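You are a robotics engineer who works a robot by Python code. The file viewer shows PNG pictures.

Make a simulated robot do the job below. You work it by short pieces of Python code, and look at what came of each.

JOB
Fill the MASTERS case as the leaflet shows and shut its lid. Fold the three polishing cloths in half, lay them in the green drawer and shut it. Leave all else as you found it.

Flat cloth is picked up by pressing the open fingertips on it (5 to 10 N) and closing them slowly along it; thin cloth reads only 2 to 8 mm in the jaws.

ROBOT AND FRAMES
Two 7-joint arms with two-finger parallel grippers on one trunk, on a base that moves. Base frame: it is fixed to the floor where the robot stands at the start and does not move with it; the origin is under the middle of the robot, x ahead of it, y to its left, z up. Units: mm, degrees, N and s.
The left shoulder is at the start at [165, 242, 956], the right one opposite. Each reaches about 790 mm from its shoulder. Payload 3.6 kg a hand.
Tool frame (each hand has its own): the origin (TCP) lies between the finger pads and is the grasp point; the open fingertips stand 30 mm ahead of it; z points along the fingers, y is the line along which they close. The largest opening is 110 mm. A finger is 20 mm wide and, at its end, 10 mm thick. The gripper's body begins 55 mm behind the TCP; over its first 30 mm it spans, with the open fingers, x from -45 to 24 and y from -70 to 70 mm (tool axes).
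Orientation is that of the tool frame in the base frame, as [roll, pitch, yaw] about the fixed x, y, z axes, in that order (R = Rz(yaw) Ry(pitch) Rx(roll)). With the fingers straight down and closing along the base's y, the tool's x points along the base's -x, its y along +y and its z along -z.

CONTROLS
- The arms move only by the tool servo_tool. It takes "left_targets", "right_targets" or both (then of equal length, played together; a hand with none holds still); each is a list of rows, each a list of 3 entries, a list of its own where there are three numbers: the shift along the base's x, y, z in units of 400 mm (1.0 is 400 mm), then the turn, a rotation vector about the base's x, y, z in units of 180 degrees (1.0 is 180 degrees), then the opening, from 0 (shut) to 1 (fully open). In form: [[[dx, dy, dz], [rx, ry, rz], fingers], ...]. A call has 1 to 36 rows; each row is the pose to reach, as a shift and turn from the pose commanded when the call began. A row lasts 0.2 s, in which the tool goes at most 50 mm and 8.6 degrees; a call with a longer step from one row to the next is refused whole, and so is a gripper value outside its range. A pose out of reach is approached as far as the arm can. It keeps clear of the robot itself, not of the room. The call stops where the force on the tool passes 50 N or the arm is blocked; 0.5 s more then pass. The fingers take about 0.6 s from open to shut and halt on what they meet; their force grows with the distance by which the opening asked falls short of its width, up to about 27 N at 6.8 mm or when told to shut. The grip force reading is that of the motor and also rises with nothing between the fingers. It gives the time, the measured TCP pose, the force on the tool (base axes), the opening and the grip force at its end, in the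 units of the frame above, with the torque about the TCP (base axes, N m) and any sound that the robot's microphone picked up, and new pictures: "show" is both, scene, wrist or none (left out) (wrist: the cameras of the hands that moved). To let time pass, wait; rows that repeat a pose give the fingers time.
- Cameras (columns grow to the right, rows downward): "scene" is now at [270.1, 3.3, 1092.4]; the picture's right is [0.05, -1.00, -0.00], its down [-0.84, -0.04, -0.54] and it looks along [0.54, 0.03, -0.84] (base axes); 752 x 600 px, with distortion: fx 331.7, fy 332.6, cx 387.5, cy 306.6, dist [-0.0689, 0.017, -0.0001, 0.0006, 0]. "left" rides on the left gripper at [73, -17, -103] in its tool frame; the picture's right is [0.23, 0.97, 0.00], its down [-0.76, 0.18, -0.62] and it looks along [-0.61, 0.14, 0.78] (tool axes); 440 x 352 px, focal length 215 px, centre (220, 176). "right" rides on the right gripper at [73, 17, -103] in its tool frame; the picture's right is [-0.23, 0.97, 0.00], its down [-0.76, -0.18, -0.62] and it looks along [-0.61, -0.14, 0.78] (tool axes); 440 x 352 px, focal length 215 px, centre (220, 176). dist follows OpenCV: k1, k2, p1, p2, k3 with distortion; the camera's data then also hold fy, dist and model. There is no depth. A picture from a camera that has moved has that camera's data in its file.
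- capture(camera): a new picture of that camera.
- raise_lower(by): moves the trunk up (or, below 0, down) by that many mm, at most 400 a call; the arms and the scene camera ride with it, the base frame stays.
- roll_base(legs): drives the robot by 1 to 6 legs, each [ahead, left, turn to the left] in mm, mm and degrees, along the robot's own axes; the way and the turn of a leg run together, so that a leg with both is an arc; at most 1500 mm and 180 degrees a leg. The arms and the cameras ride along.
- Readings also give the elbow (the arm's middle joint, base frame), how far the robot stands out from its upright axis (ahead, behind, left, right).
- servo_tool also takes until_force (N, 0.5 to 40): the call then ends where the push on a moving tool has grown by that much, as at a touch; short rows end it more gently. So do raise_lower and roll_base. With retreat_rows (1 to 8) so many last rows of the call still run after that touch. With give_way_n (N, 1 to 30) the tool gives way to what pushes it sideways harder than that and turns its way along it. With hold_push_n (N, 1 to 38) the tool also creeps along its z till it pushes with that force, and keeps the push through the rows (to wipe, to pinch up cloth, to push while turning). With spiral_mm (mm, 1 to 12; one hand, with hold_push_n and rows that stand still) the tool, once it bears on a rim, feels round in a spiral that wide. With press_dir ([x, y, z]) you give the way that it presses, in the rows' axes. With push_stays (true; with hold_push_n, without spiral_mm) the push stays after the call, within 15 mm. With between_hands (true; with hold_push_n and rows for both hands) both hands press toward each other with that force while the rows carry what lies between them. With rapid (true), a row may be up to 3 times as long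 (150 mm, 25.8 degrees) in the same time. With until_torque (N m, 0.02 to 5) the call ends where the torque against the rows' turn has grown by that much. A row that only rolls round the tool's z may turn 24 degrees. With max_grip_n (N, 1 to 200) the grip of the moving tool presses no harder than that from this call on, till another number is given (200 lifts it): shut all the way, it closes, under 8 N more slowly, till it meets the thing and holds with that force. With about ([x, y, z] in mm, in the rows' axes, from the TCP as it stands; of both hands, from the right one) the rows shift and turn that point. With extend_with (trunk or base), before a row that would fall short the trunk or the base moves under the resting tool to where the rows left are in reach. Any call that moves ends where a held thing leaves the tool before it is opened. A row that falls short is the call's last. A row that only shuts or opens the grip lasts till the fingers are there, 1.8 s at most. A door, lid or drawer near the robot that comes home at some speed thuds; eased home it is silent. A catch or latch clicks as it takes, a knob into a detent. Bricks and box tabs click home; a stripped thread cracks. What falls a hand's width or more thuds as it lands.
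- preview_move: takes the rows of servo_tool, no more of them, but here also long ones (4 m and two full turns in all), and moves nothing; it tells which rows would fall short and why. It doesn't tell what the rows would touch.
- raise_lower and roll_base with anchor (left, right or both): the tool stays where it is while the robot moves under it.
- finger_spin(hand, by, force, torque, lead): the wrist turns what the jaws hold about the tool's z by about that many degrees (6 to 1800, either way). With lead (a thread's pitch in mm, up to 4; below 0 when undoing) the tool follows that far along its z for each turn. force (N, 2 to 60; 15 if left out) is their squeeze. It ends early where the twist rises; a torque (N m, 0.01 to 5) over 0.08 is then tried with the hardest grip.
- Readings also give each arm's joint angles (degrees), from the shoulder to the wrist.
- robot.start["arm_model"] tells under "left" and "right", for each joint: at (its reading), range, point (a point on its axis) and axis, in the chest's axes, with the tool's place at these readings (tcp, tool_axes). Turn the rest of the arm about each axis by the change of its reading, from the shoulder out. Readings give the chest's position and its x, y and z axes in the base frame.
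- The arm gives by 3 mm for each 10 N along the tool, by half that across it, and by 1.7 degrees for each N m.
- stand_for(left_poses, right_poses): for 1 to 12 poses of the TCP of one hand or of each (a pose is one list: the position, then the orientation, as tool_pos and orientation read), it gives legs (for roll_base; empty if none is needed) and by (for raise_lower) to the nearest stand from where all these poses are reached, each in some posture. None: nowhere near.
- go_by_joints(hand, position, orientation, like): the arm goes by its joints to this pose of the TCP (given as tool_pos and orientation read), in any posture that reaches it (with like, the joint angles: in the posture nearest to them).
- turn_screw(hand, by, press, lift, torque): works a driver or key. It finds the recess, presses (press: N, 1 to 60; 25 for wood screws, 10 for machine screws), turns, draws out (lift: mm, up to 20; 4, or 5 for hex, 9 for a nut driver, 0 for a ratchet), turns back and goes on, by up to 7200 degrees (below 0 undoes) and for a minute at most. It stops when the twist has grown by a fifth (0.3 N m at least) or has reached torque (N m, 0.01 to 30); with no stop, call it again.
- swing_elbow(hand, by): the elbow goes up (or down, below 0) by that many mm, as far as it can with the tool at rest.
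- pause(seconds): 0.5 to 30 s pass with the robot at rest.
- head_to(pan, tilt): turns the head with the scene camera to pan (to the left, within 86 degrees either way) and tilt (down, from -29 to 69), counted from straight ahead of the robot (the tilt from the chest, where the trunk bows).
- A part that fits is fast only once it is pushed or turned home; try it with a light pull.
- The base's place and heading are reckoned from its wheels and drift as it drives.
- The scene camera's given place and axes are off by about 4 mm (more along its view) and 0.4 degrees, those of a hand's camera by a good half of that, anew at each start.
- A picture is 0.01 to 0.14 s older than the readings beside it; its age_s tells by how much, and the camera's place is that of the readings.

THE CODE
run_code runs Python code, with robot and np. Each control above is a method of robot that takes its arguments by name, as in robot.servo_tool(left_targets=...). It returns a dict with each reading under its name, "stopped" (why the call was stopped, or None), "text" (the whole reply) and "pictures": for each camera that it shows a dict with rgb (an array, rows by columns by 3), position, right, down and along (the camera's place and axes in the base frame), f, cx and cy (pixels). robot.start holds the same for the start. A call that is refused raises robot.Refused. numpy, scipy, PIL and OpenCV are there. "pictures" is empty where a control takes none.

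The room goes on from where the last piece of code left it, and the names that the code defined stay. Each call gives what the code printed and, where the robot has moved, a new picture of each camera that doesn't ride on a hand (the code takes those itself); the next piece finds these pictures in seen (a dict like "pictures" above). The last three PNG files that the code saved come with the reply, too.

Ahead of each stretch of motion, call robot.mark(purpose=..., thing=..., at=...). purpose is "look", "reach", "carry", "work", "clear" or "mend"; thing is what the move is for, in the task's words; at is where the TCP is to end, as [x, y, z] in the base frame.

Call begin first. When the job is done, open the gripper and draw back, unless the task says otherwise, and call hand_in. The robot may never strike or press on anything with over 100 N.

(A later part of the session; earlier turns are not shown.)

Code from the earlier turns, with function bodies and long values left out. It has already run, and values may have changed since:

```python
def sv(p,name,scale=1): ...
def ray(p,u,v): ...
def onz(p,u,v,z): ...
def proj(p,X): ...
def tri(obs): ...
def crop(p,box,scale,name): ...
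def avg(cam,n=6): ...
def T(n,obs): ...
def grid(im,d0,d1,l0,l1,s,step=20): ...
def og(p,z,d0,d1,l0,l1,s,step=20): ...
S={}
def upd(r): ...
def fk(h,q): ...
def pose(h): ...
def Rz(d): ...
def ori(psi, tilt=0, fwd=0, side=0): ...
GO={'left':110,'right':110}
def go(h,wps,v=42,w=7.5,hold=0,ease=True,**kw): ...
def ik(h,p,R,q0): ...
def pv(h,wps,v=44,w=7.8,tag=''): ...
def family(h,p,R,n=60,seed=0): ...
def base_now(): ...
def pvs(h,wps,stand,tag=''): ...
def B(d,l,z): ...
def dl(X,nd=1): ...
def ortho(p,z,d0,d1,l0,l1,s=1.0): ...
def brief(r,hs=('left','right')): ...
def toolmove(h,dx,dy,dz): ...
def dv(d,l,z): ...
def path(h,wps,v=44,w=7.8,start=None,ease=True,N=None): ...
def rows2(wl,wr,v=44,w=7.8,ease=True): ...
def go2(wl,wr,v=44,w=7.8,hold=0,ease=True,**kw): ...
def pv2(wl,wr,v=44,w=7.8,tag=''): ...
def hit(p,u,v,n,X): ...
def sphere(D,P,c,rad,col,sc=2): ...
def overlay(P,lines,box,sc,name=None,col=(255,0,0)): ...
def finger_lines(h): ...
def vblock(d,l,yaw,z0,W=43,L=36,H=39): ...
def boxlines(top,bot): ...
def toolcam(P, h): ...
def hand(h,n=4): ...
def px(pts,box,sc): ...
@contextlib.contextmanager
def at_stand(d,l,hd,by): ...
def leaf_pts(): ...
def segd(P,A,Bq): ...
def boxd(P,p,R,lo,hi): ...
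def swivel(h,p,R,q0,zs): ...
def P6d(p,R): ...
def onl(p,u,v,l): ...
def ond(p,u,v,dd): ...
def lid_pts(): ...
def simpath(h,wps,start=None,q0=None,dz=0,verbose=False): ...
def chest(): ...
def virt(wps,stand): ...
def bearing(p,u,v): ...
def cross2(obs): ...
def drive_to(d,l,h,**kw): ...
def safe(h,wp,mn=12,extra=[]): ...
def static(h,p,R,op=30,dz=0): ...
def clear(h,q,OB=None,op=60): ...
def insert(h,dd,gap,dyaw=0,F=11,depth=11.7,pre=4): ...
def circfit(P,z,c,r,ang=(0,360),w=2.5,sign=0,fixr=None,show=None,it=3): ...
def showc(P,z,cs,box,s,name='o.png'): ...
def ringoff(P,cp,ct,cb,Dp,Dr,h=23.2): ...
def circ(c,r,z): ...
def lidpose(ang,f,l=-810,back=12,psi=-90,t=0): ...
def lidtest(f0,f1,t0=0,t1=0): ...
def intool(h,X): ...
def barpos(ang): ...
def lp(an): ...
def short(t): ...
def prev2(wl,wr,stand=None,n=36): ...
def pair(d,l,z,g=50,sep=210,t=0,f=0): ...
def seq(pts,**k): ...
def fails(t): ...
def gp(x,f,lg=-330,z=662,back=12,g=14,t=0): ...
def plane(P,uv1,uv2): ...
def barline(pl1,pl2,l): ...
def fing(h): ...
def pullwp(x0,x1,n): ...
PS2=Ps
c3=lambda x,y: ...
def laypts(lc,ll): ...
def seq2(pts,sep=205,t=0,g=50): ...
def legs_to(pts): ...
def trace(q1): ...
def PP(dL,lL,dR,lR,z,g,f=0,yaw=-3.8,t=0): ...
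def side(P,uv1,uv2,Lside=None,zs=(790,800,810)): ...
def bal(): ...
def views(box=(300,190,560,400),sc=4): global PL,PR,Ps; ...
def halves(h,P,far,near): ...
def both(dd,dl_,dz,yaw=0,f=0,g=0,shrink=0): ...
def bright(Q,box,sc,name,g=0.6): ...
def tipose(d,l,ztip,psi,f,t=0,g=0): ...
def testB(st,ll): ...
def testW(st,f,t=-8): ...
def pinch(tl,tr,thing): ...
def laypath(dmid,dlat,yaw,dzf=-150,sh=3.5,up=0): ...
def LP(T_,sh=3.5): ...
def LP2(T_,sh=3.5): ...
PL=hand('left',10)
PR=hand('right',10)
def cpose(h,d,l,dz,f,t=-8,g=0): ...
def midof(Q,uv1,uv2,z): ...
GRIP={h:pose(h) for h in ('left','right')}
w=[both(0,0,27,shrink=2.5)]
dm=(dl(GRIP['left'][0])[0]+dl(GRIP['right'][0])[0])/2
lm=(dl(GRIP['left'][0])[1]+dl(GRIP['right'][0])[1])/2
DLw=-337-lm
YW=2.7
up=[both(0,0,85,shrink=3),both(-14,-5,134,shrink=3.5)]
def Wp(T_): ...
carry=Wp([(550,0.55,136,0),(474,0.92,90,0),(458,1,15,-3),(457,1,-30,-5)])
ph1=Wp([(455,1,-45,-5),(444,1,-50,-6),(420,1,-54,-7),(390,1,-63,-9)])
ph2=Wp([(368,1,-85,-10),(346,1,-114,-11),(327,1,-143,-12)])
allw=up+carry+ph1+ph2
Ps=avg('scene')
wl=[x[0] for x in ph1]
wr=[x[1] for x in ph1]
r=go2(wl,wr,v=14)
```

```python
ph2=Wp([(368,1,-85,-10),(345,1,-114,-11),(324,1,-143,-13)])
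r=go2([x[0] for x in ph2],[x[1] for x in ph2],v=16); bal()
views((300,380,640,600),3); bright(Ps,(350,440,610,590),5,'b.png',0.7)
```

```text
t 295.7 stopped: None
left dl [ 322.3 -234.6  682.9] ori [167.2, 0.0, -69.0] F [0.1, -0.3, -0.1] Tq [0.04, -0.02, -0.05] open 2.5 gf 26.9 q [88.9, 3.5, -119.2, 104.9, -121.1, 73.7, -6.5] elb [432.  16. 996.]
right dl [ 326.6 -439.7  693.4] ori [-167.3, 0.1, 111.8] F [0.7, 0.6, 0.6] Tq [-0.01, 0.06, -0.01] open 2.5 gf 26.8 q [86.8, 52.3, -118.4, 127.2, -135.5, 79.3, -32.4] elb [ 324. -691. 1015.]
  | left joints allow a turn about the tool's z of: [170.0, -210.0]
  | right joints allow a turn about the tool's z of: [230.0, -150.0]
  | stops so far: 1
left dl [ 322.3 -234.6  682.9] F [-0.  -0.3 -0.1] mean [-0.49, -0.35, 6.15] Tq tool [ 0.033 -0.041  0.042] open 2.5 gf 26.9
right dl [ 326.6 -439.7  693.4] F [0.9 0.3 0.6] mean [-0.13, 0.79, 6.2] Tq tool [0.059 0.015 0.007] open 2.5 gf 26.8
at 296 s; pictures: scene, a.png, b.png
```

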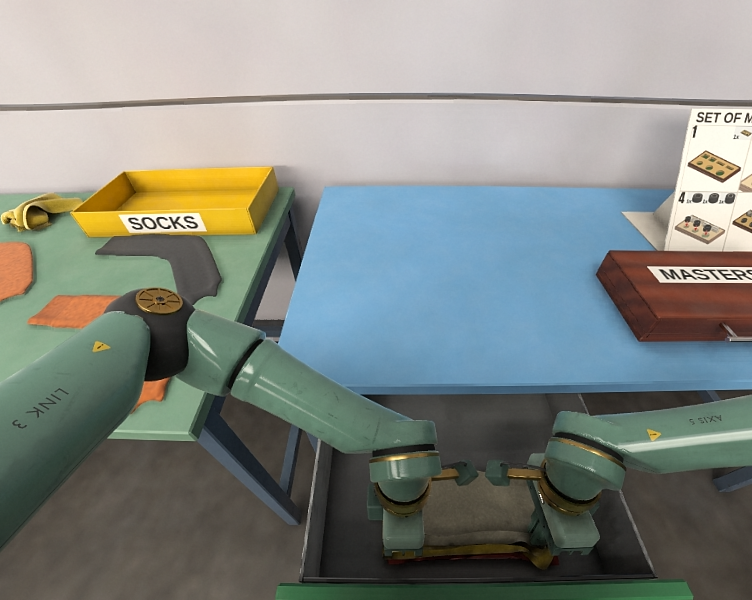

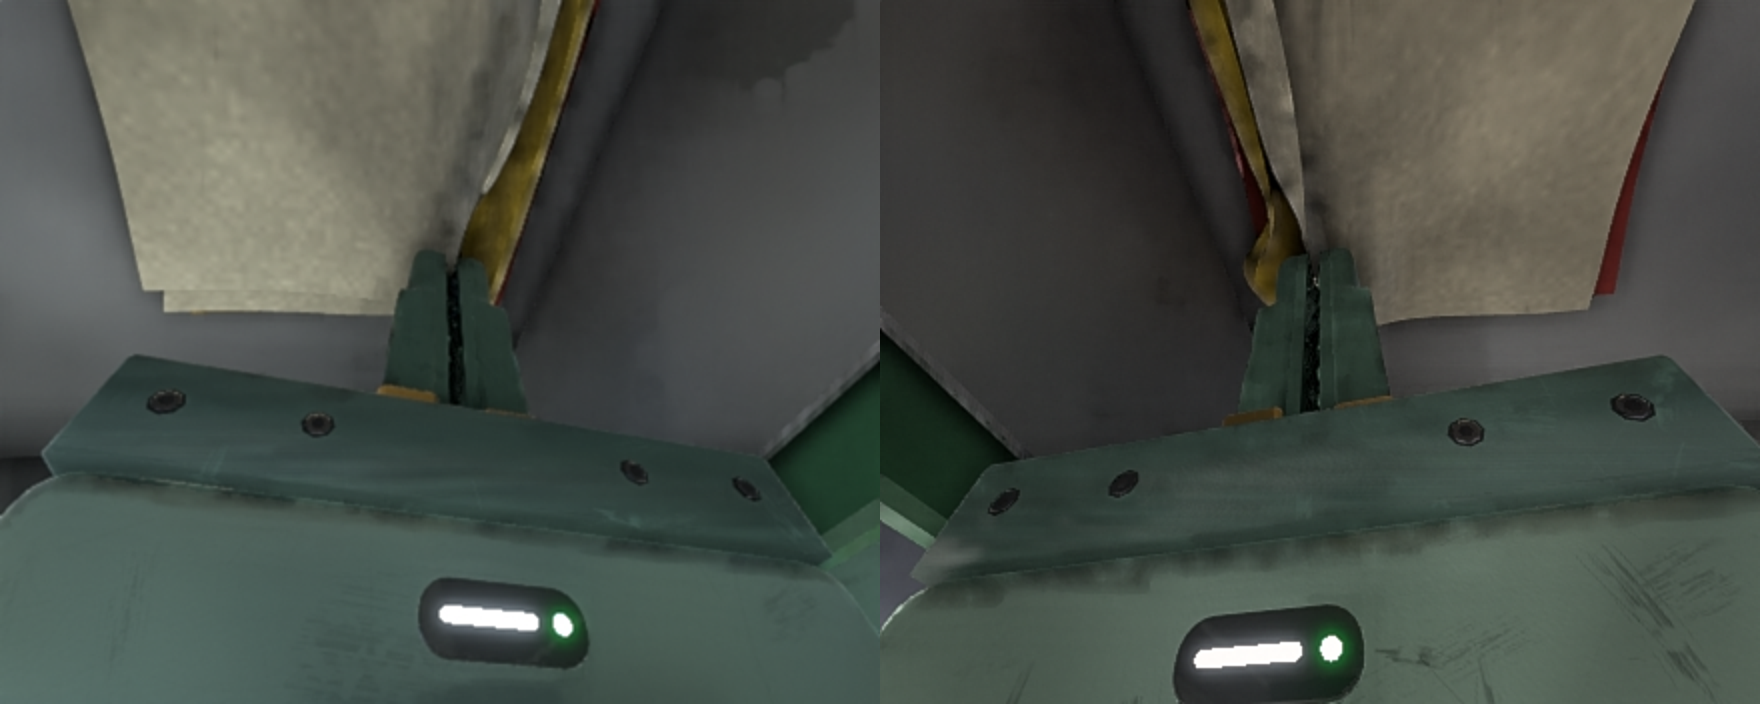

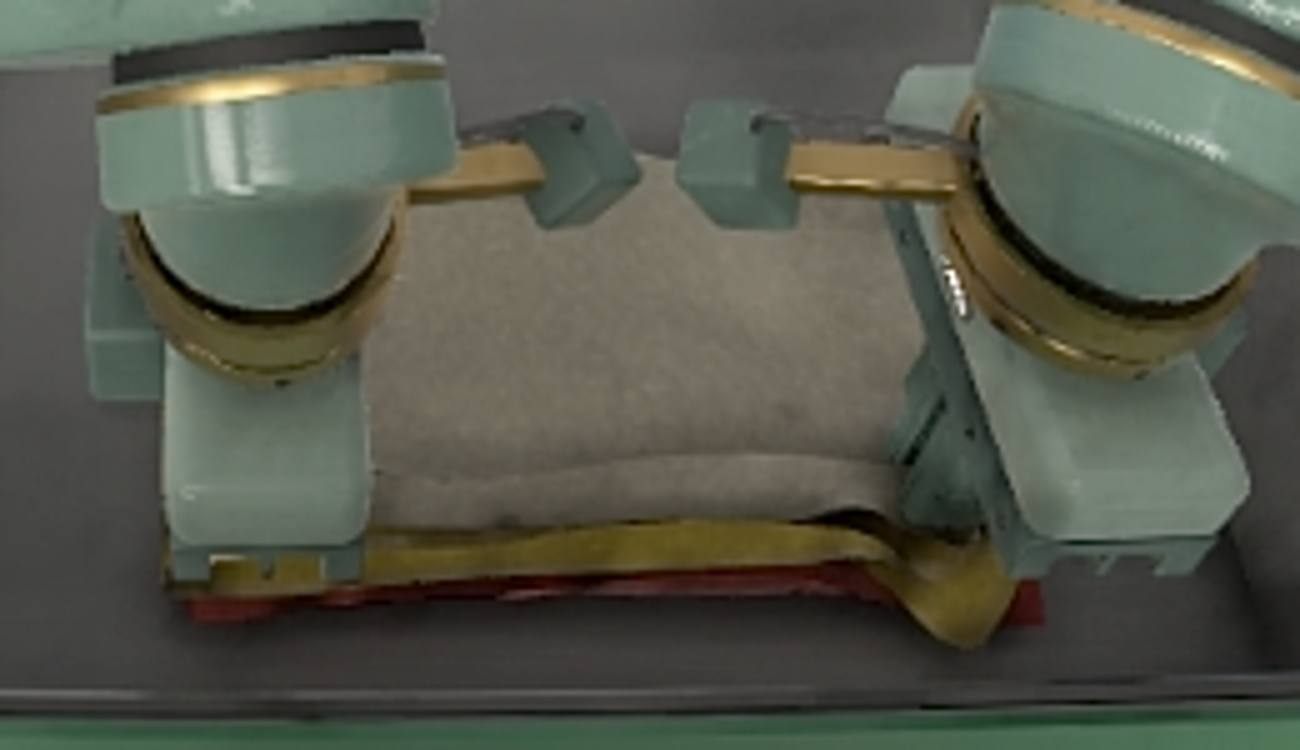

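```python
def Wg(d_,z_,f_,g): return both(d_-dm,DLw,z_,YW,f_,g,3.5)
st1=[Wg(314,-144,-18,22),Wg(304,-147,-23,22)]
wl=[x[0] for x in st1]; wr=[x[1] for x in st1]
GO['left']=GO['right']=22
t=pv2(wl,wr,v=7,w=3)
if 'every row is in reach' in t['text']:
    robot.mark(purpose="work",thing="white polishing cloth",at=list(wl[-1][0]))
    op=[[[0,0,0],[0,0,0],22/110]]
    r=upd(robot.servo_tool(left_targets=op,right_targets=op)); print(S['left_opening'],S['right_opening'])
    r=go2(wl,wr,v=7,w=3,until_force=5); bal()
    views((300,380,640,600),3); bright(Ps,(350,440,610,590),5,'b.png',0.7)
```

```text
5 rows: every row is in reach
22.4 22.4
t 297.7 stopped: None
left dl [ 301.7 -234.2  679. ] ori [157.2, 0.1, -68.8] F [0.0, 0.2, -0.1] Tq [-0.03, -0.01, -0.04] open 22.4 gf 0.0 q [85.2, 4.6, -117.4, 100.9, -111.7, 74.0, -15.4] elb [425.  21. 979.]
right dl [ 306.4 -439.2  690. ] ori [-157.6, -0.1, 111.3] F [0.7, 0.3, 0.3] Tq [0.01, 0.09, -0.01] open 22.4 gf 0.1 q [86.1, 50.7, -119.0, 123.3, -124.6, 79.3, -38.1] elb [ 329. -685. 1012.]
  | left joints allow a turn about the tool's z of: [160.0, -220.0]
  | right joints allow a turn about the tool's z of: [240.0, -140.0]
  | stops so far: 1
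left dl [ 301.7 -234.2  679. ] F [ 0.1  0.2 -0.1] mean [0.13, -0.14, 0.13] Tq tool [-0.001  0.014  0.049] open 22.4 gf 0.0
right dl [ 306.4 -439.2  690. ] F [0.8 0.  0.3] mean [0.71, 0.36, 0.43] Tq tool [ 0.08   0.043 -0.007] open 22.4 gf 0.1
at 298 s; pictures: scene, a.png, b.png
```

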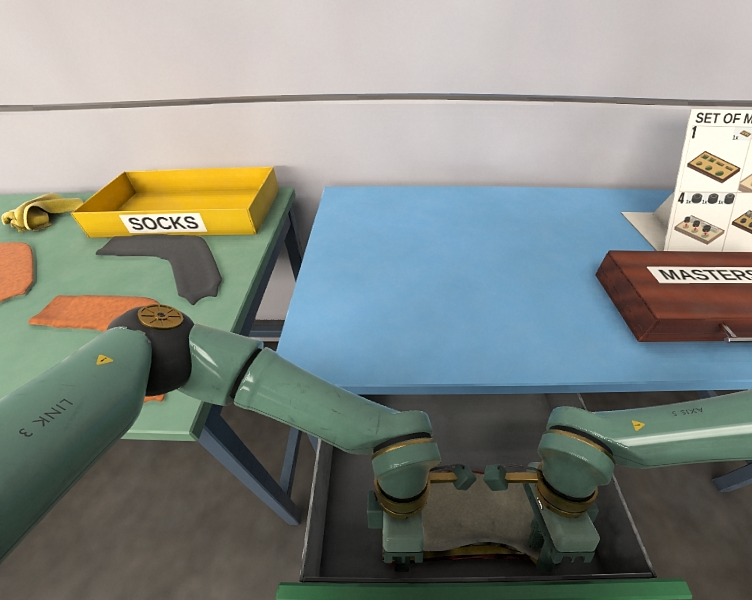

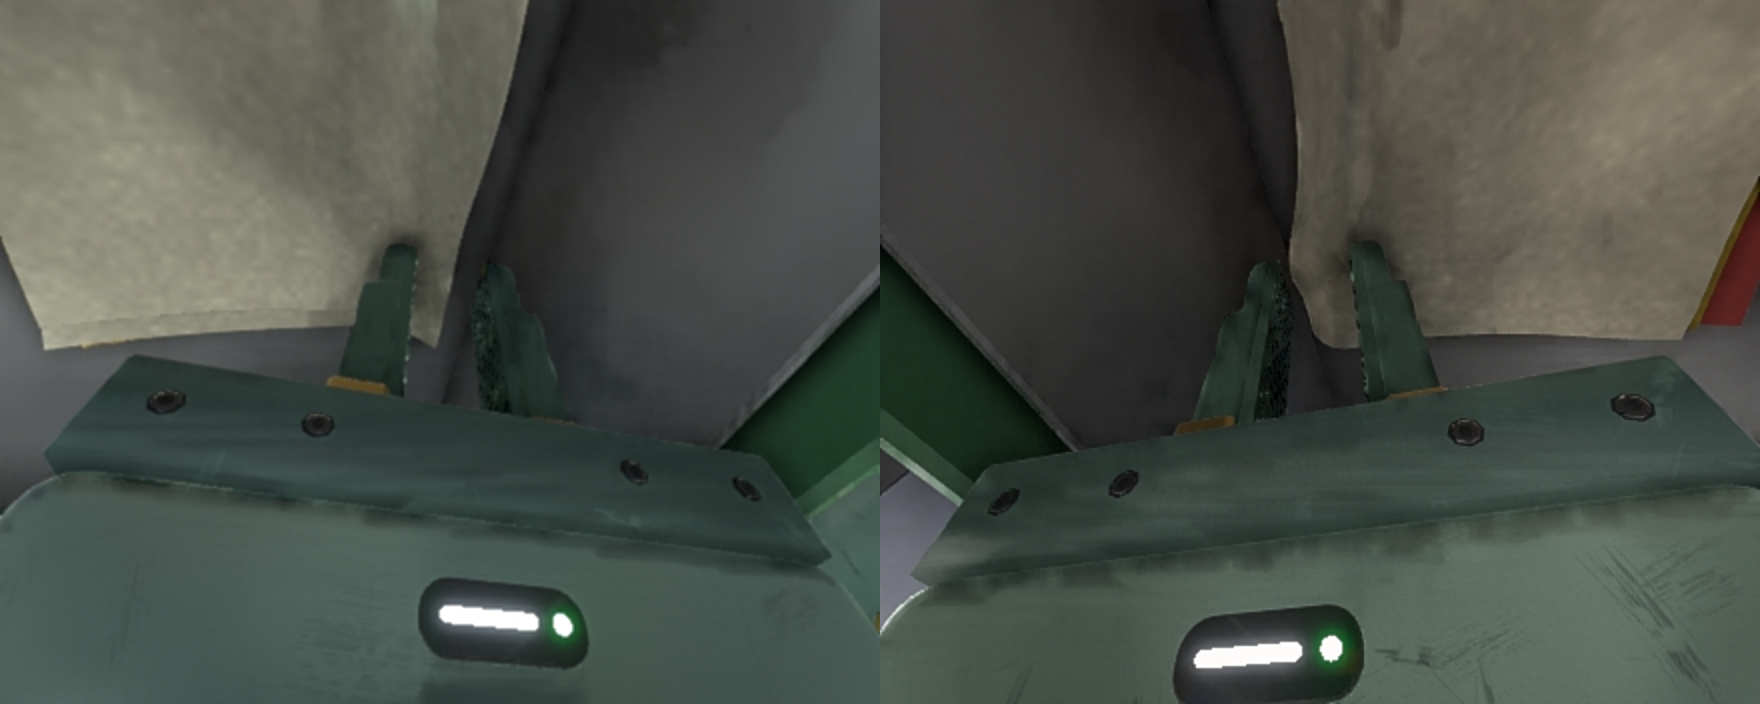

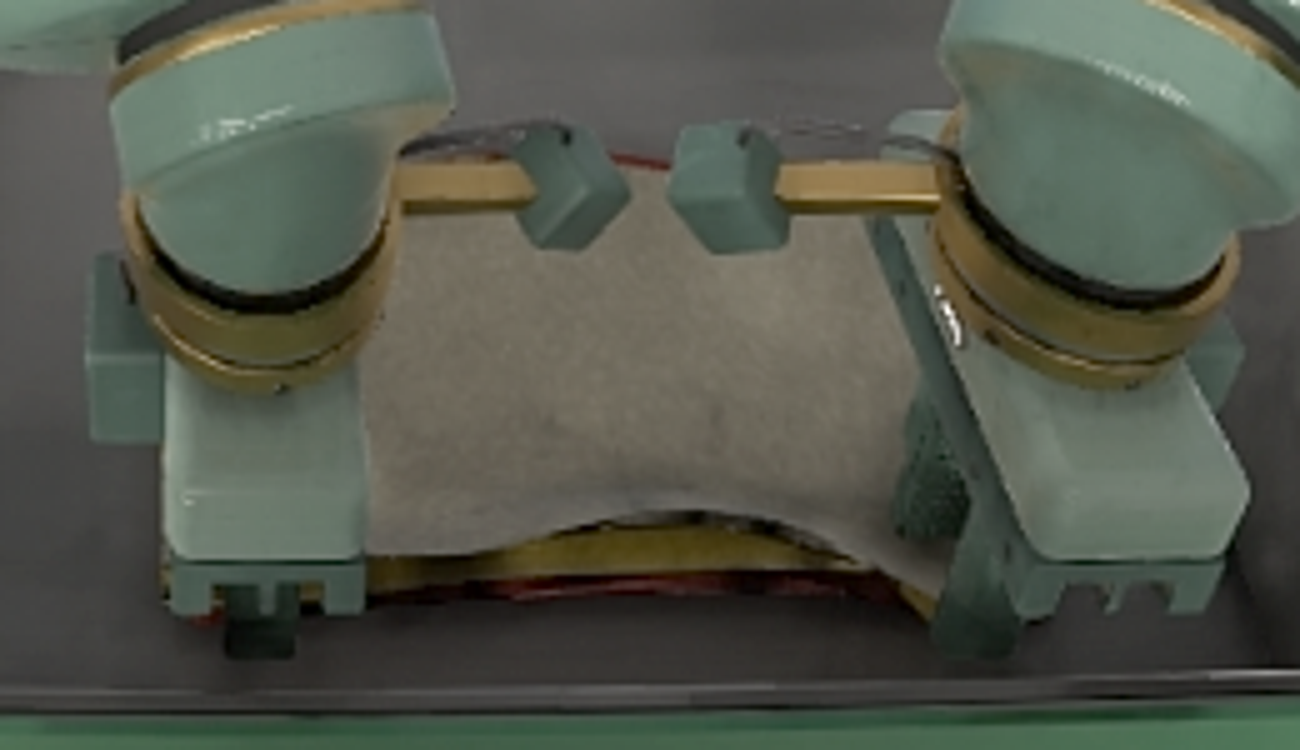

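```python
ZO={'left':-7.5,'right':3.5}; DO={'left':-1,'right':5}
def push(h,dface,l,f,zt=738):
    """shut fingers whose far side touches the panel's outer face (scene d = dface) """
    R=ori(90 if h=='left' else -90,0,f); fr=np.radians(f)
    off=10*np.cos(fr)+ (max(0,(765-zt)*np.tan(-fr))+ (8 if f<0 else 0))
    tip=B(dface+DO[h]-off,l,zt+ZO[h]); return (tip-R.apply([0,0,30]),R,0)
for h,ls in (('left',(-330,-280)),('right',(-330,-280))):
  for l_ in ls:
    for f0 in (-20,-10):
        oth='right' if h=='left' else 'left'
        out=[Wg(318,-110,-20,22),Wg(345,-30,-15,22)]
        mine=[x[0 if h=='left' else 1] for x in out]; his=[x[1 if h=='left' else 0] for x in out]
        p_=push(h,228,l_,f0)
        mine+=[(p_[0]+dv(15,0,60),p_[1],0),p_]+[push(h,d_,l_,f_) for d_,f_ in [(300,f0*0.5),(360,5),(430,22),(505,37)]]+[(B(400,l_,860),ori(90 if h=='left' else -90,0,10),60)]
        rest=(B(430,-560,930),ori(-90),60) if h=='left' else (B(430,60,930),ori(90),60)
        his+=[rest]*(len(mine)-2)
        print(h,l_,f0,fails(prev2(mine,his) if h=='left' else prev2(his,mine)))
```

```text
left -330 -20 l 3-4 BODY 40.0
left -330 -10 l 3-5 BODY 60.0
left -280 -20 l 3-5 BODY 44.0
left -280 -10 l 3-5 BODY 56.0
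right -330 -20 r 3-8 joint 4 67.0
right -330 -10 r 3-8 joint 4 101.0
right -280 -20 r 3-5 BODY 46.0
right -280 -10 r 3-5 joint 4 105.0
at 298 s; pictures: scene
```

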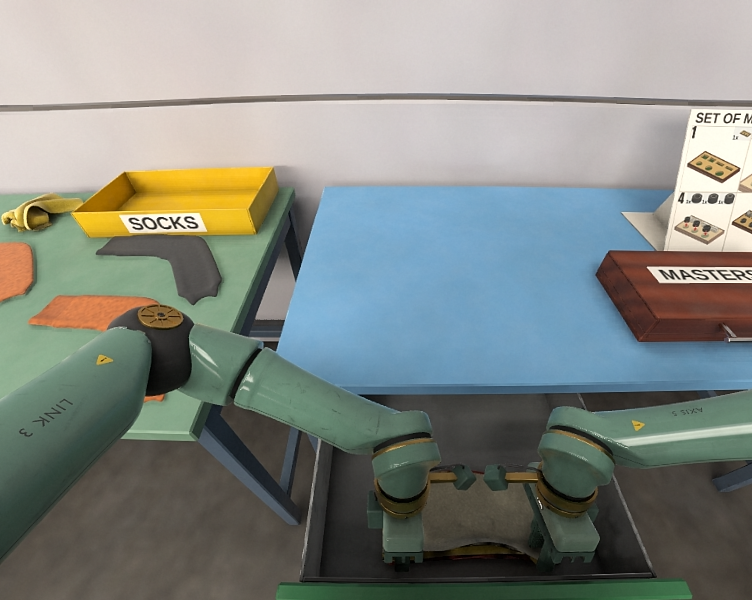

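```python
def closeplan(h,l_,f0,zt0=745):
    out=[Wg(318,-110,-20,22),Wg(345,-30,-15,22)]
    mine=[x[0 if h=='left' else 1] for x in out]; his=[x[1 if h=='left' else 0] for x in out]
    p_=push(h,226,l_,f0,zt0)
    mine+=[(p_[0]+dv(10,0,45),p_[1],0),p_]+[push(h,d_,l_,f_) for d_,f_ in [(300,f0*0.55),(360,4),(430,22),(505,37)]]+[(B(400,l_,860),ori(90 if h=='left' else -90,0,10),60)]
    rest=(B(430,-560,930),ori(-90),60) if h=='left' else (B(430,60,930),ori(90),60)
    his+=[rest]*(len(mine)-2)
    return (mine,his) if h=='left' else (his,mine)
for f0 in (-32,-40):
    for l_ in (-330,-380): print('here',f0,l_,fails(prev2(*closeplan('left',l_,f0))))
for d0 in (-35,-60):
    for f0 in (-15,-5):
        a_,b_=closeplan('left',-330,f0); print(d0,f0,fails(prev2(a_,b_,(d0,-217,-0.5,130))))
```

```text
here -32 -330 l 3-3 BODY 8.0
here -32 -380 OK
here -40 -330 OK
here -40 -380 OK
-35 -15 OK
-35 -5 OK
-60 -15 OK
-60 -5 OK
at 298 s; pictures: scene
```

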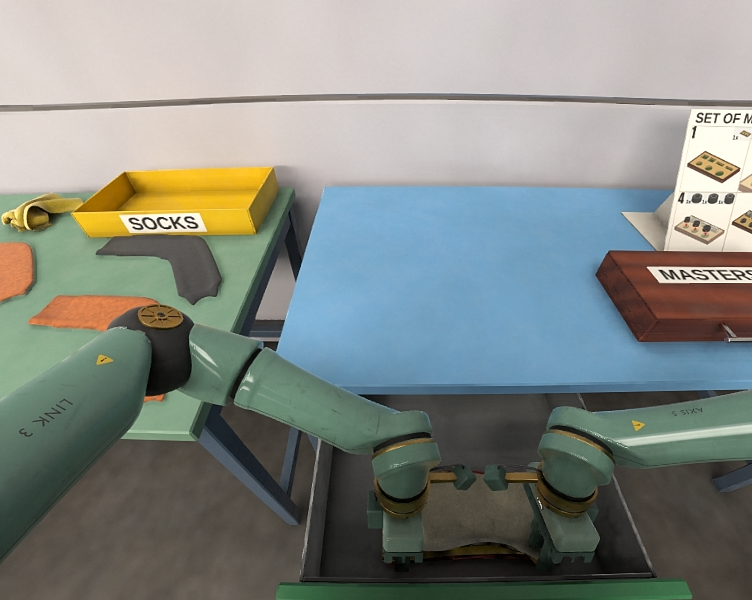

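```python
out=[Wg(314,-118,-22,26),Wg(350,-35,-15,30)]
wl=[x[0] for x in out]+[(B(410,-200,880),ori(90,0,-8),20)]
wr=[x[1] for x in out]+[(B(410,-490,900),ori(-90,0,-5),50),(B(450,-570,930),ori(-90),70)]
t=pv2(wl,wr,v=34)
if 'every row is in reach' in t['text']:
    robot.mark(purpose="clear",thing="white polishing cloth",at=list(wl[-1][0]))
    r=go2(wl,wr,v=34)
    views((300,380,640,600),3); bright(Ps,(350,440,590,585),5,'b.png',0.7)
```

```text
12 rows: every row is in reach
t 300.6 stopped: None
left dl [ 409.6 -200.1  879.9] ori [172.2, -0.3, -67.8] F [0.3, -0.5, -0.2] Tq [0.06, 0.05, -0.03] open 21.3 gf 0.1 q [114.0, 16.2, -104.5, 114.0, -103.7, 88.6, -21.4] elb [ 437.   82. 1139.]
right dl [ 451.  -570.8  929.4] ori [-179.8, 0.1, 112.0] F [-0.1, 0.2, -0.1] Tq [-0.01, -0.01, 0.0] open 70.5 gf 0.0 q [125.2, 75.4, -108.4, 122.1, -119.1, 108.5, -79.5] elb [ 228. -754. 1122.]
  | left joints allow a turn about the tool's z of: [150.0, -230.0]
  | right joints allow a turn about the tool's z of: [250.0, -90.0]
  | stops so far: 1
at 301 s; pictures: scene, a.png, b.png
```

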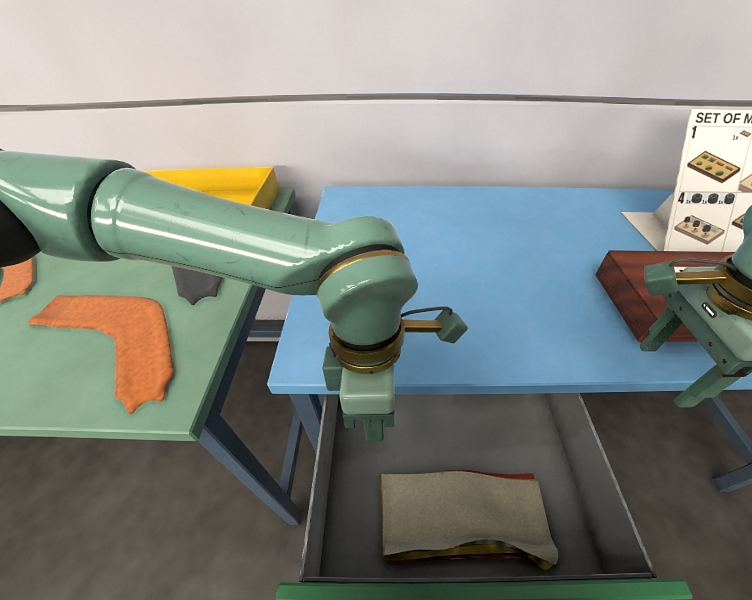

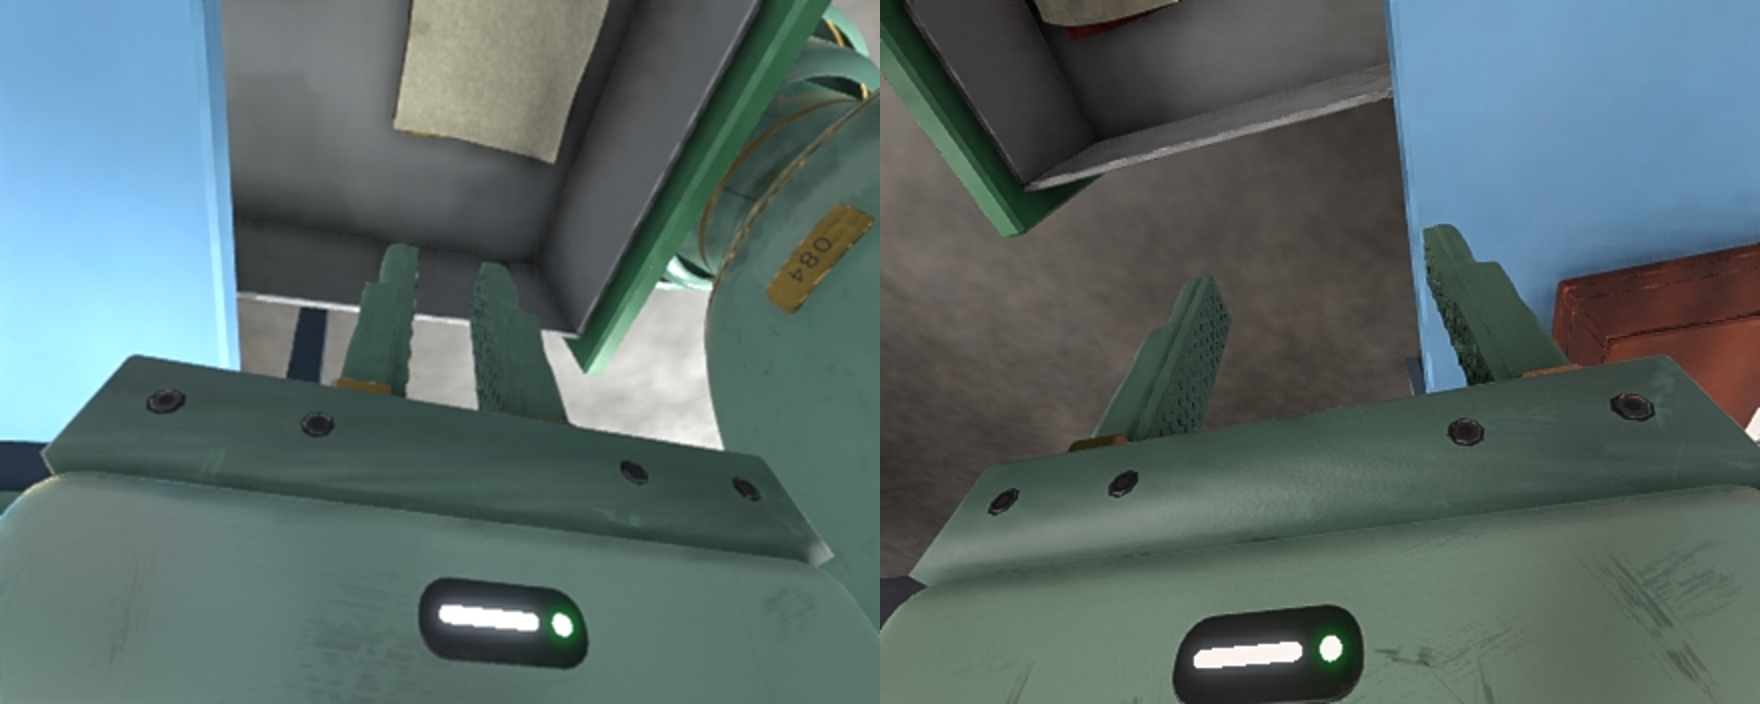

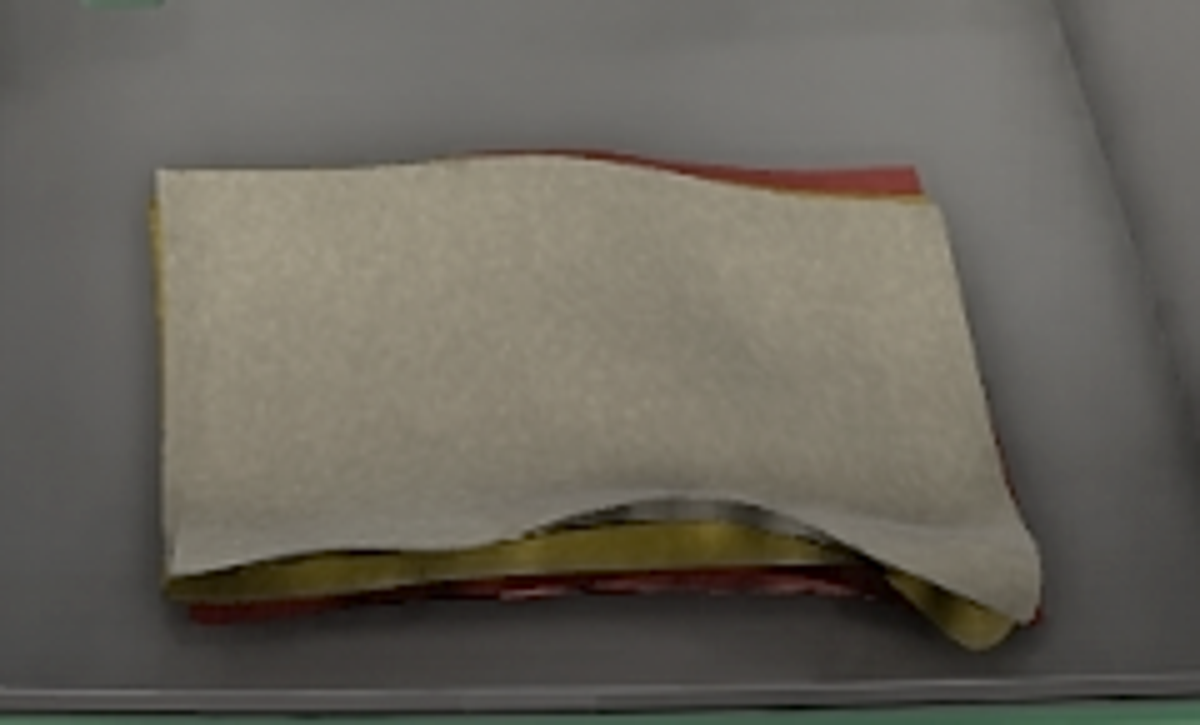

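```python
T('white fold L',[(Ps,384.5,554.5),(PL,277.5,81.5)]); T('white far L',[(Ps,381.6,474),(PL,197,64)])
for nm,uv,z in [('farL',(381.6,474),645),('farR',(538,481),645),('foldR',(557,563),658),('foldL',(384.5,554.5),660),('lip mid',(487,539.5),675),('lip left',(455,547),670),('lip right',(515,547),670)]:
    print(nm,dl(onz(Ps,*uv,z)))
print('panel top',[dl(onz(Ps,*uv,765))[:2] for uv in [(450,583),(450,599)]])
def lt(d,l,h,f,g=0):   # left fingertips' centre, h above the drawer's floor
    R=ori(90,0,f); return (B(d,l,627.5+h)-R.apply([0,0,30]),R,g)
stroke=[lt(365,-345,90,-10),lt(348,-360,32,-14),lt(325,-360,24,-18),lt(297,-360,21,-22)]
print(fails(prev2(stroke+[lt(297,-360,10,-22),lt(305,-355,80,-22),lt(300,-340,165,-25)],None)))
```

```text
white fold L [ 338.7 -107.7  661.4] [3.2, 3.2] [ 294.8 -210.8  661.4]
white far L [446.6 -59.6 646.6] [2.9, 2.9] [ 412.9 -206.6  646.6]
farL [ 412.1 -209.2  645. ]
farR [ 395.  -476.7  645. ]
foldR [ 277.9 -465.2  658. ]
foldL [ 294.  -213.8  660. ]
lip mid [ 308.2 -364.   675. ]
lip left [ 300.6 -316.6  670. ]
lip right [ 298.2 -404.5  670. ]
panel top [array([ 253.5, -289.7]), array([ 239. , -287.9])]
OK
at 301 s; pictures: scene
```

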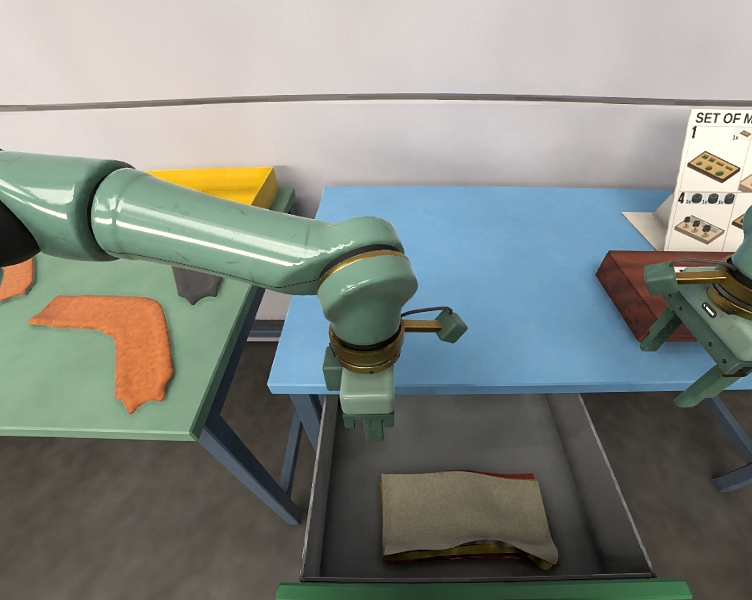

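```python
robot.mark(purpose="work",thing="white polishing cloth",at=list(stroke[-1][0]))
r=go('left',stroke,v=24)
if r['stopped'] is None:
    rows=[[[0,0,-3.5*k/400],[0,0,0],0.0] for k in range(1,6)]
    r=upd(robot.servo_tool(left_targets=rows,until_force=2.5)); brief(r,('left',))
    print('tip height',(pose('left')[0]+pose('left')[1].apply([0,0,30]))[2]-627.5)
    PL=hand('left'); bright(PL,(0,0,440,220),3,'a.png',0.7)
```

```text
t 304.1 stopped: None
left dl [ 308.8 -360.3  676.3] ori [157.9, 0.2, -68.2] F [0.1, -0.1, 0.2] Tq [0.02, 0.0, -0.07] open 0.0 gf 20.8 q [81.5, -17.5, -115.1, 73.3, -104.8, 78.0, -22.3] elb [394. -96. 970.]
  | left joints allow a turn about the tool's z of: [150.0, -220.0]
  | stops so far: 1
t 305.4 stopped: stopped in row 4 (left hand): the force on the tool changed by as much as was asked; the commanded pose now lies on the row's line, as far along as the tool got
left dl [ 308.6 -360.2  667.9] ori [157.9, 0.2, -68.1] F [0.1, -0.1, 0.9] Tq [0.02, 0.03, -0.07] open 0.0 gf 21.3 q [80.4, -17.8, -115.7, 71.8, -104.8, 77.5, -23.1] elb [391. -98. 965.]
  | left joints allow a turn about the tool's z of: [150.0, -220.0]
  | stops so far: 1
  | stopped in row 4 (left hand): the force on the tool changed by as much as was asked; the commanded pose now lies on the row's line, as far along as the tool got
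tip height 12.604310415729401
at 305 s; pictures: scene, a.png
```

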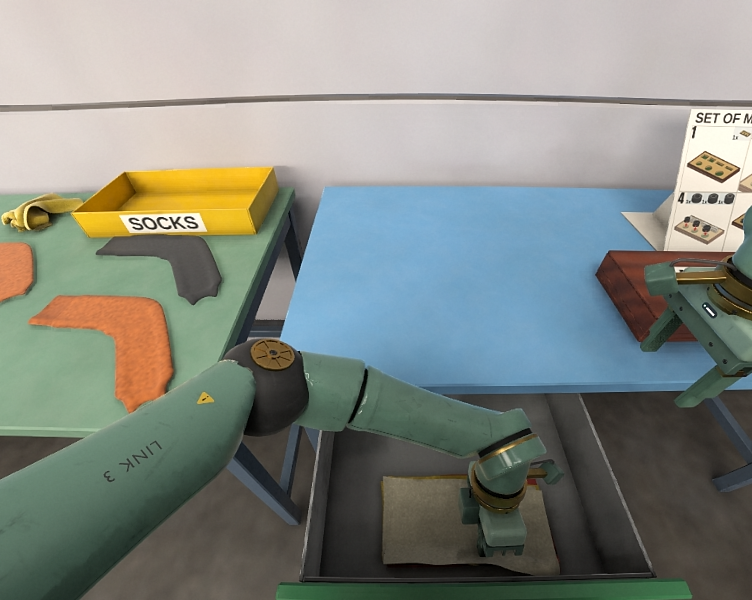

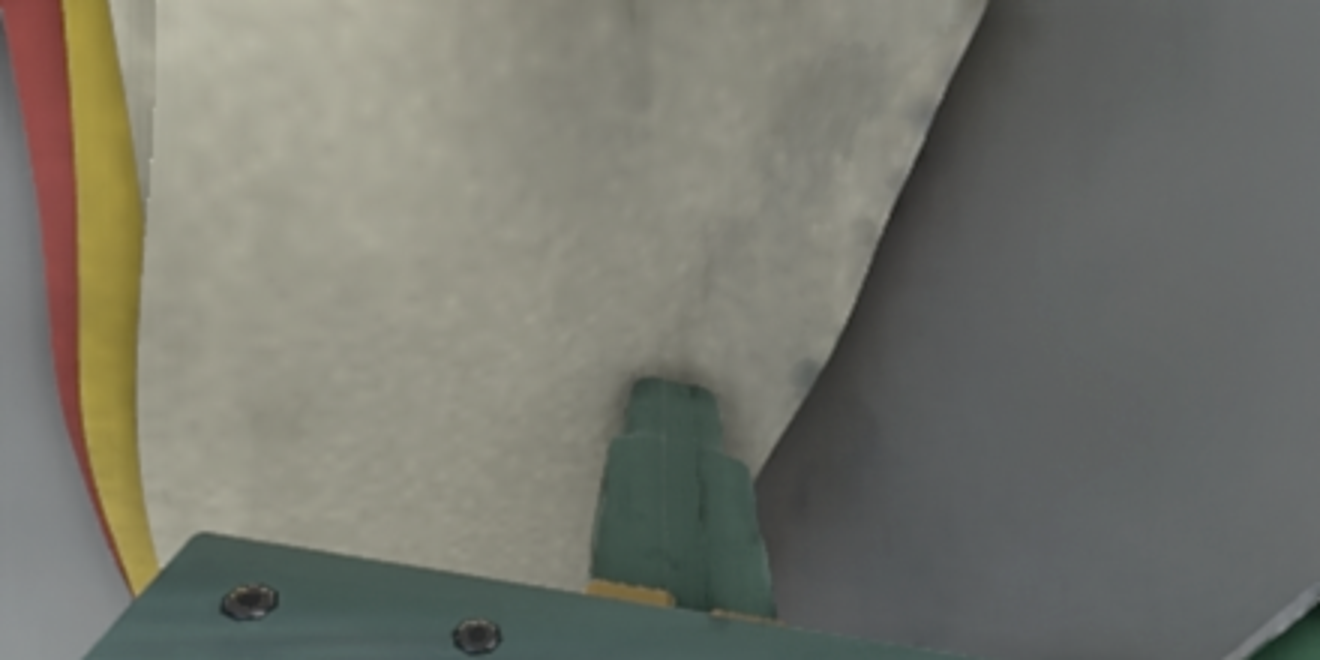

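```python
wl=[lt(303,-358,60,-21),lt(300,-340,168,-20)]
t=pv('left',wl)
robot.mark(purpose="clear",thing="white polishing cloth",at=list(wl[-1][0]))
r=go('left',wl,v=34)
Ps=avg('scene'); bright(Ps,(350,440,590,585),5,'b.png',0.7)
robot.mark(purpose="reach",thing="green drawer",at=list(push('left',226,-330,-12)[0]))
r=upd(robot.roll_base(legs=[[-88,0,0]])); brief(r); print(dl(base_now()[0]),base_now()[1]-22)
views((260,380,700,600),3)
```

```text
5 rows (every 1): every row is in reach
t 307.4 stopped: None
left dl [ 310.1 -339.7  823.4] ori [159.9, 0.0, -68.2] F [0.4, -0.3, -0.3] Tq [0.04, 0.06, -0.07] open 0.0 gf 21.0 q [99.8, -10.5, -103.1, 95.6, -100.5, 86.6, -12.9] elb [ 433.  -63. 1064.]
  | left joints allow a turn about the tool's z of: [160.0, -210.0]
  | stops so far: 1
t 308.8 stopped: None
left dl [ 221.6 -339.1  822.9] ori [159.9, 0.0, -68.2] F [-0.2, -0.3, -0.1] Tq [0.02, -0.01, -0.07] open 0.0 gf 21.2 q [99.7, -10.6, -103.2, 95.5, -100.5, 86.6, -12.9] elb [ 344.  -62. 1064.]
right dl [ 361.6 -569.7  930.2] ori [-179.9, 0.1, 112.0] F [0.0, 0.5, 0.2] Tq [-0.05, 0.02, -0.01] open 70.5 gf 0.1 q [125.3, 75.5, -108.4, 122.2, -119.2, 108.6, -79.5] elb [ 139. -753. 1122.]
  | stops so far: 1
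[ -66.6 -217.     0. ] -0.5
at 309 s; pictures: scene, a.png, b.png
```

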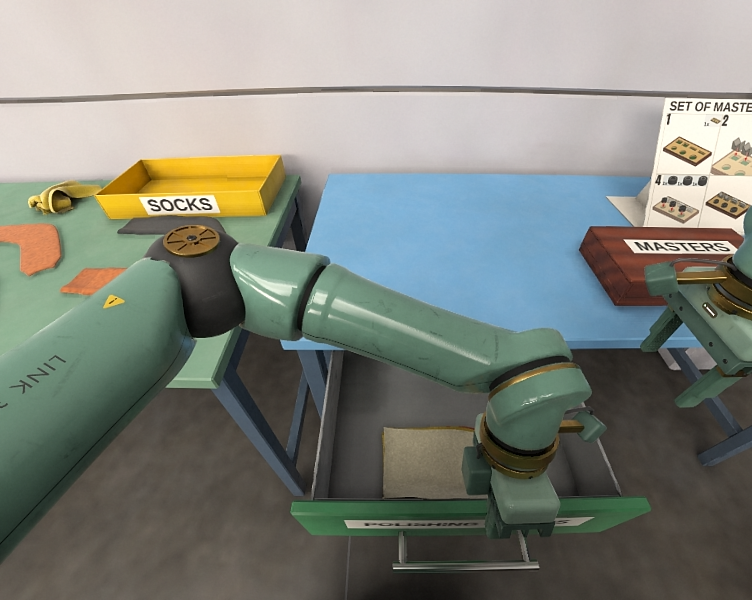

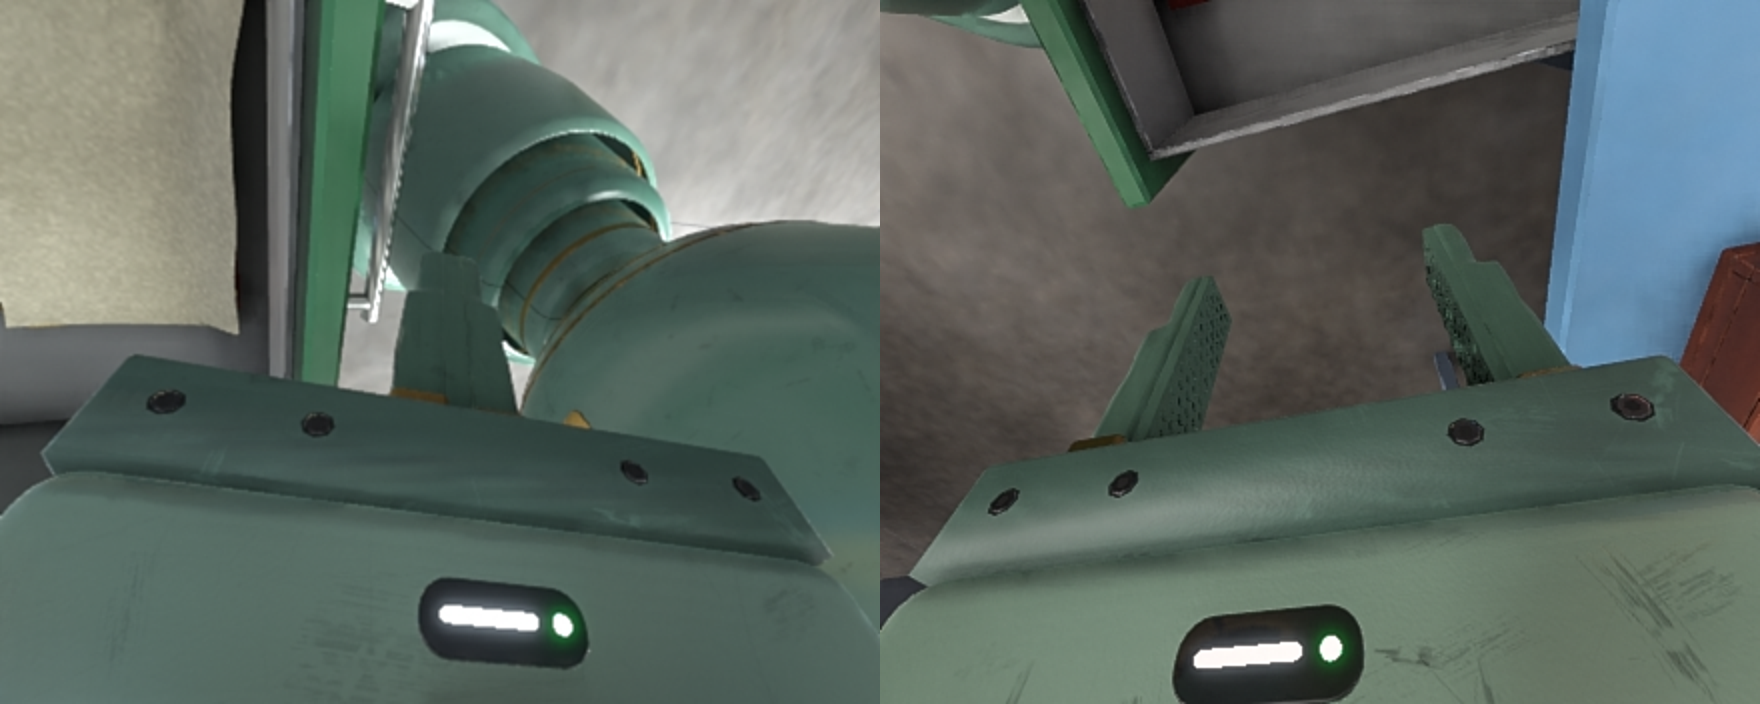

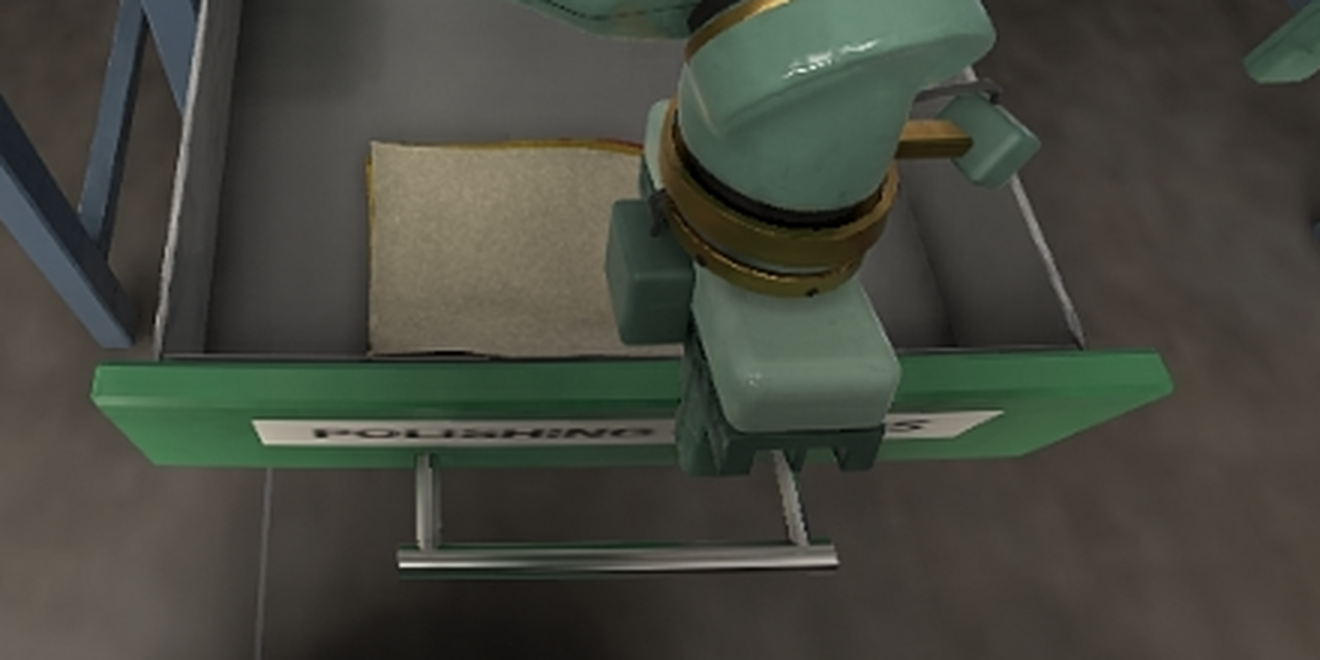

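```python
print('top outer',[dl(onz(Ps,400,514,z))[:2] for z in (755,765,772)],'bottom',[dl(onz(Ps,330,535,z))[:2] for z in (625,635)],'bar',[dl(onz(Ps,465,565.5,z))[:2] for z in (660,668)])
print('left cam top outer',[dl(onz(PL,180,100,z))[:2] for z in (750,757,764)], 'inner',[dl(onz(PL,152,100,z))[:2] for z in (750,757,764)])
print('bench edge',dl(onz(Ps,600,342,802)),'lower',[dl(onz(Ps,600,348.5,z))[:2] for z in (770,775,780)])
T('panel L top inner',[(Ps,292.5,501.5),(PS2,0,0)]) if False else None
p_=push('left',222,-335,-8,740)
w1=[(p_[0]+dv(0,0,25),ori(90,0,-12),0),p_]
w2=[push('left',d_,-335,f_,z_) for d_,f_,z_ in [(260,-3,739),(320,6,738),(390,20,736),(450,33,734),(482,38,733)]]
w3=[push('left',516,-335,38,733)]
print([dl(x[0]) for x in w1+w2+w3]); pv('left',w1+w2+w3)
```

```text
top outer [array([ 239.5, -234.2]), array([ 237.5, -233.9]), array([ 236. , -233.7])] bottom [array([ 236. , -125.7]), array([ 234.4, -127.1])] bar [array([ 190.4, -328.9]), array([ 189.7, -327.4])]
left cam top outer [array([ 233.7, -348.4]), array([ 235.5, -351.1]), array([ 237.3, -353.8])] inner [array([ 254.5, -346.4]), array([ 255.4, -349.2]), array([ 256.2, -352. ])]
bench edge [ 482.9 -589.4  802. ] lower [array([ 492.6, -609.2]), array([ 488.9, -605.1]), array([ 485.2, -601. ])]
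[array([ 203.8, -335. ,  787.2]), array([ 203.8, -335. ,  762.2]), array([ 241.2, -335. ,  761.5]), array([ 305.9, -335. ,  760.3]), array([ 369.3, -335. ,  756.7]), array([ 424.3, -335. ,  751.7]), array([ 454.7, -335. ,  749.1]), array([ 488.7, -335. ,  749.1])]
 10 rows (every 1): every row is in reach
at 309 s; pictures: scene
```

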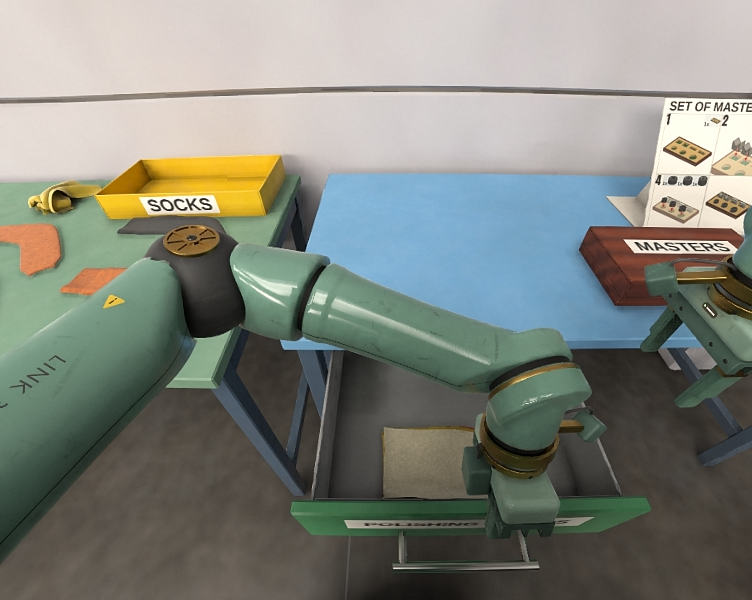

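```python
def push2(dface,f,zt=724,l=-335):
    fr=np.radians(f); off=max(10*np.cos(fr),20*np.cos(fr)-25*np.sin(fr),20/np.cos(fr)-(770-zt)*np.tan(fr))
    R=ori(90,0,f); return (B(dface-1-off,l,zt-7.5)-R.apply([0,0,30]),R,0)
w1=[(push2(226,-10)[0]+dv(0,0,40),ori(90,0,-14),0),push2(229,-6)]
w2=[push2(270,0),push2(330,11),push2(400,26),push2(455,38),push2(484,42,722)]
w3=[push2(518,42,722)]
t=pv('left',w1+w2+w3)
if 'every row is in reach' in t['text']:
    r=go('left',w1,v=25)
    if r['stopped'] is None:
        robot.mark(purpose="work",thing="green drawer",at=list(push2(504,42,722)[0]))
        r=go('left',w2,v=22); print(r.get('heard'))
        views((260,300,700,520),3)
```

```text
11 rows (every 1): every row is in reach
t 310.2 stopped: None
left dl [ 207.  -335.4  745.6] ori [173.8, -0.2, -68.1] F [-0.1, -0.4, 0.1] Tq [0.05, -0.02, -0.02] open 0.0 gf 21.3 q [96.6, -15.9, -114.6, 99.3, -117.6, 78.1, 5.0] elb [ 333.  -89. 1043.]
  | left joints allow a turn about the tool's z of: [180.0, -190.0]
  | stops so far: 1
t 313.4 stopped: None
left dl [ 453.1 -335.8  737.3] ori [-137.9, -0.1, -68.1] F [-3.9, -3.3, 1.0] Tq [-0.03, 0.13, 0.0] open 0.0 gf 21.3 q [99.6, -19.7, -129.1, 77.6, -154.3, 79.8, 9.2] elb [ 328. -104. 1052.]
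  | left joints allow a turn about the tool's z of: [180.0, -170.0]
  | stops so far: 1
None
at 313 s; pictures: scene, a.png, b.png
```

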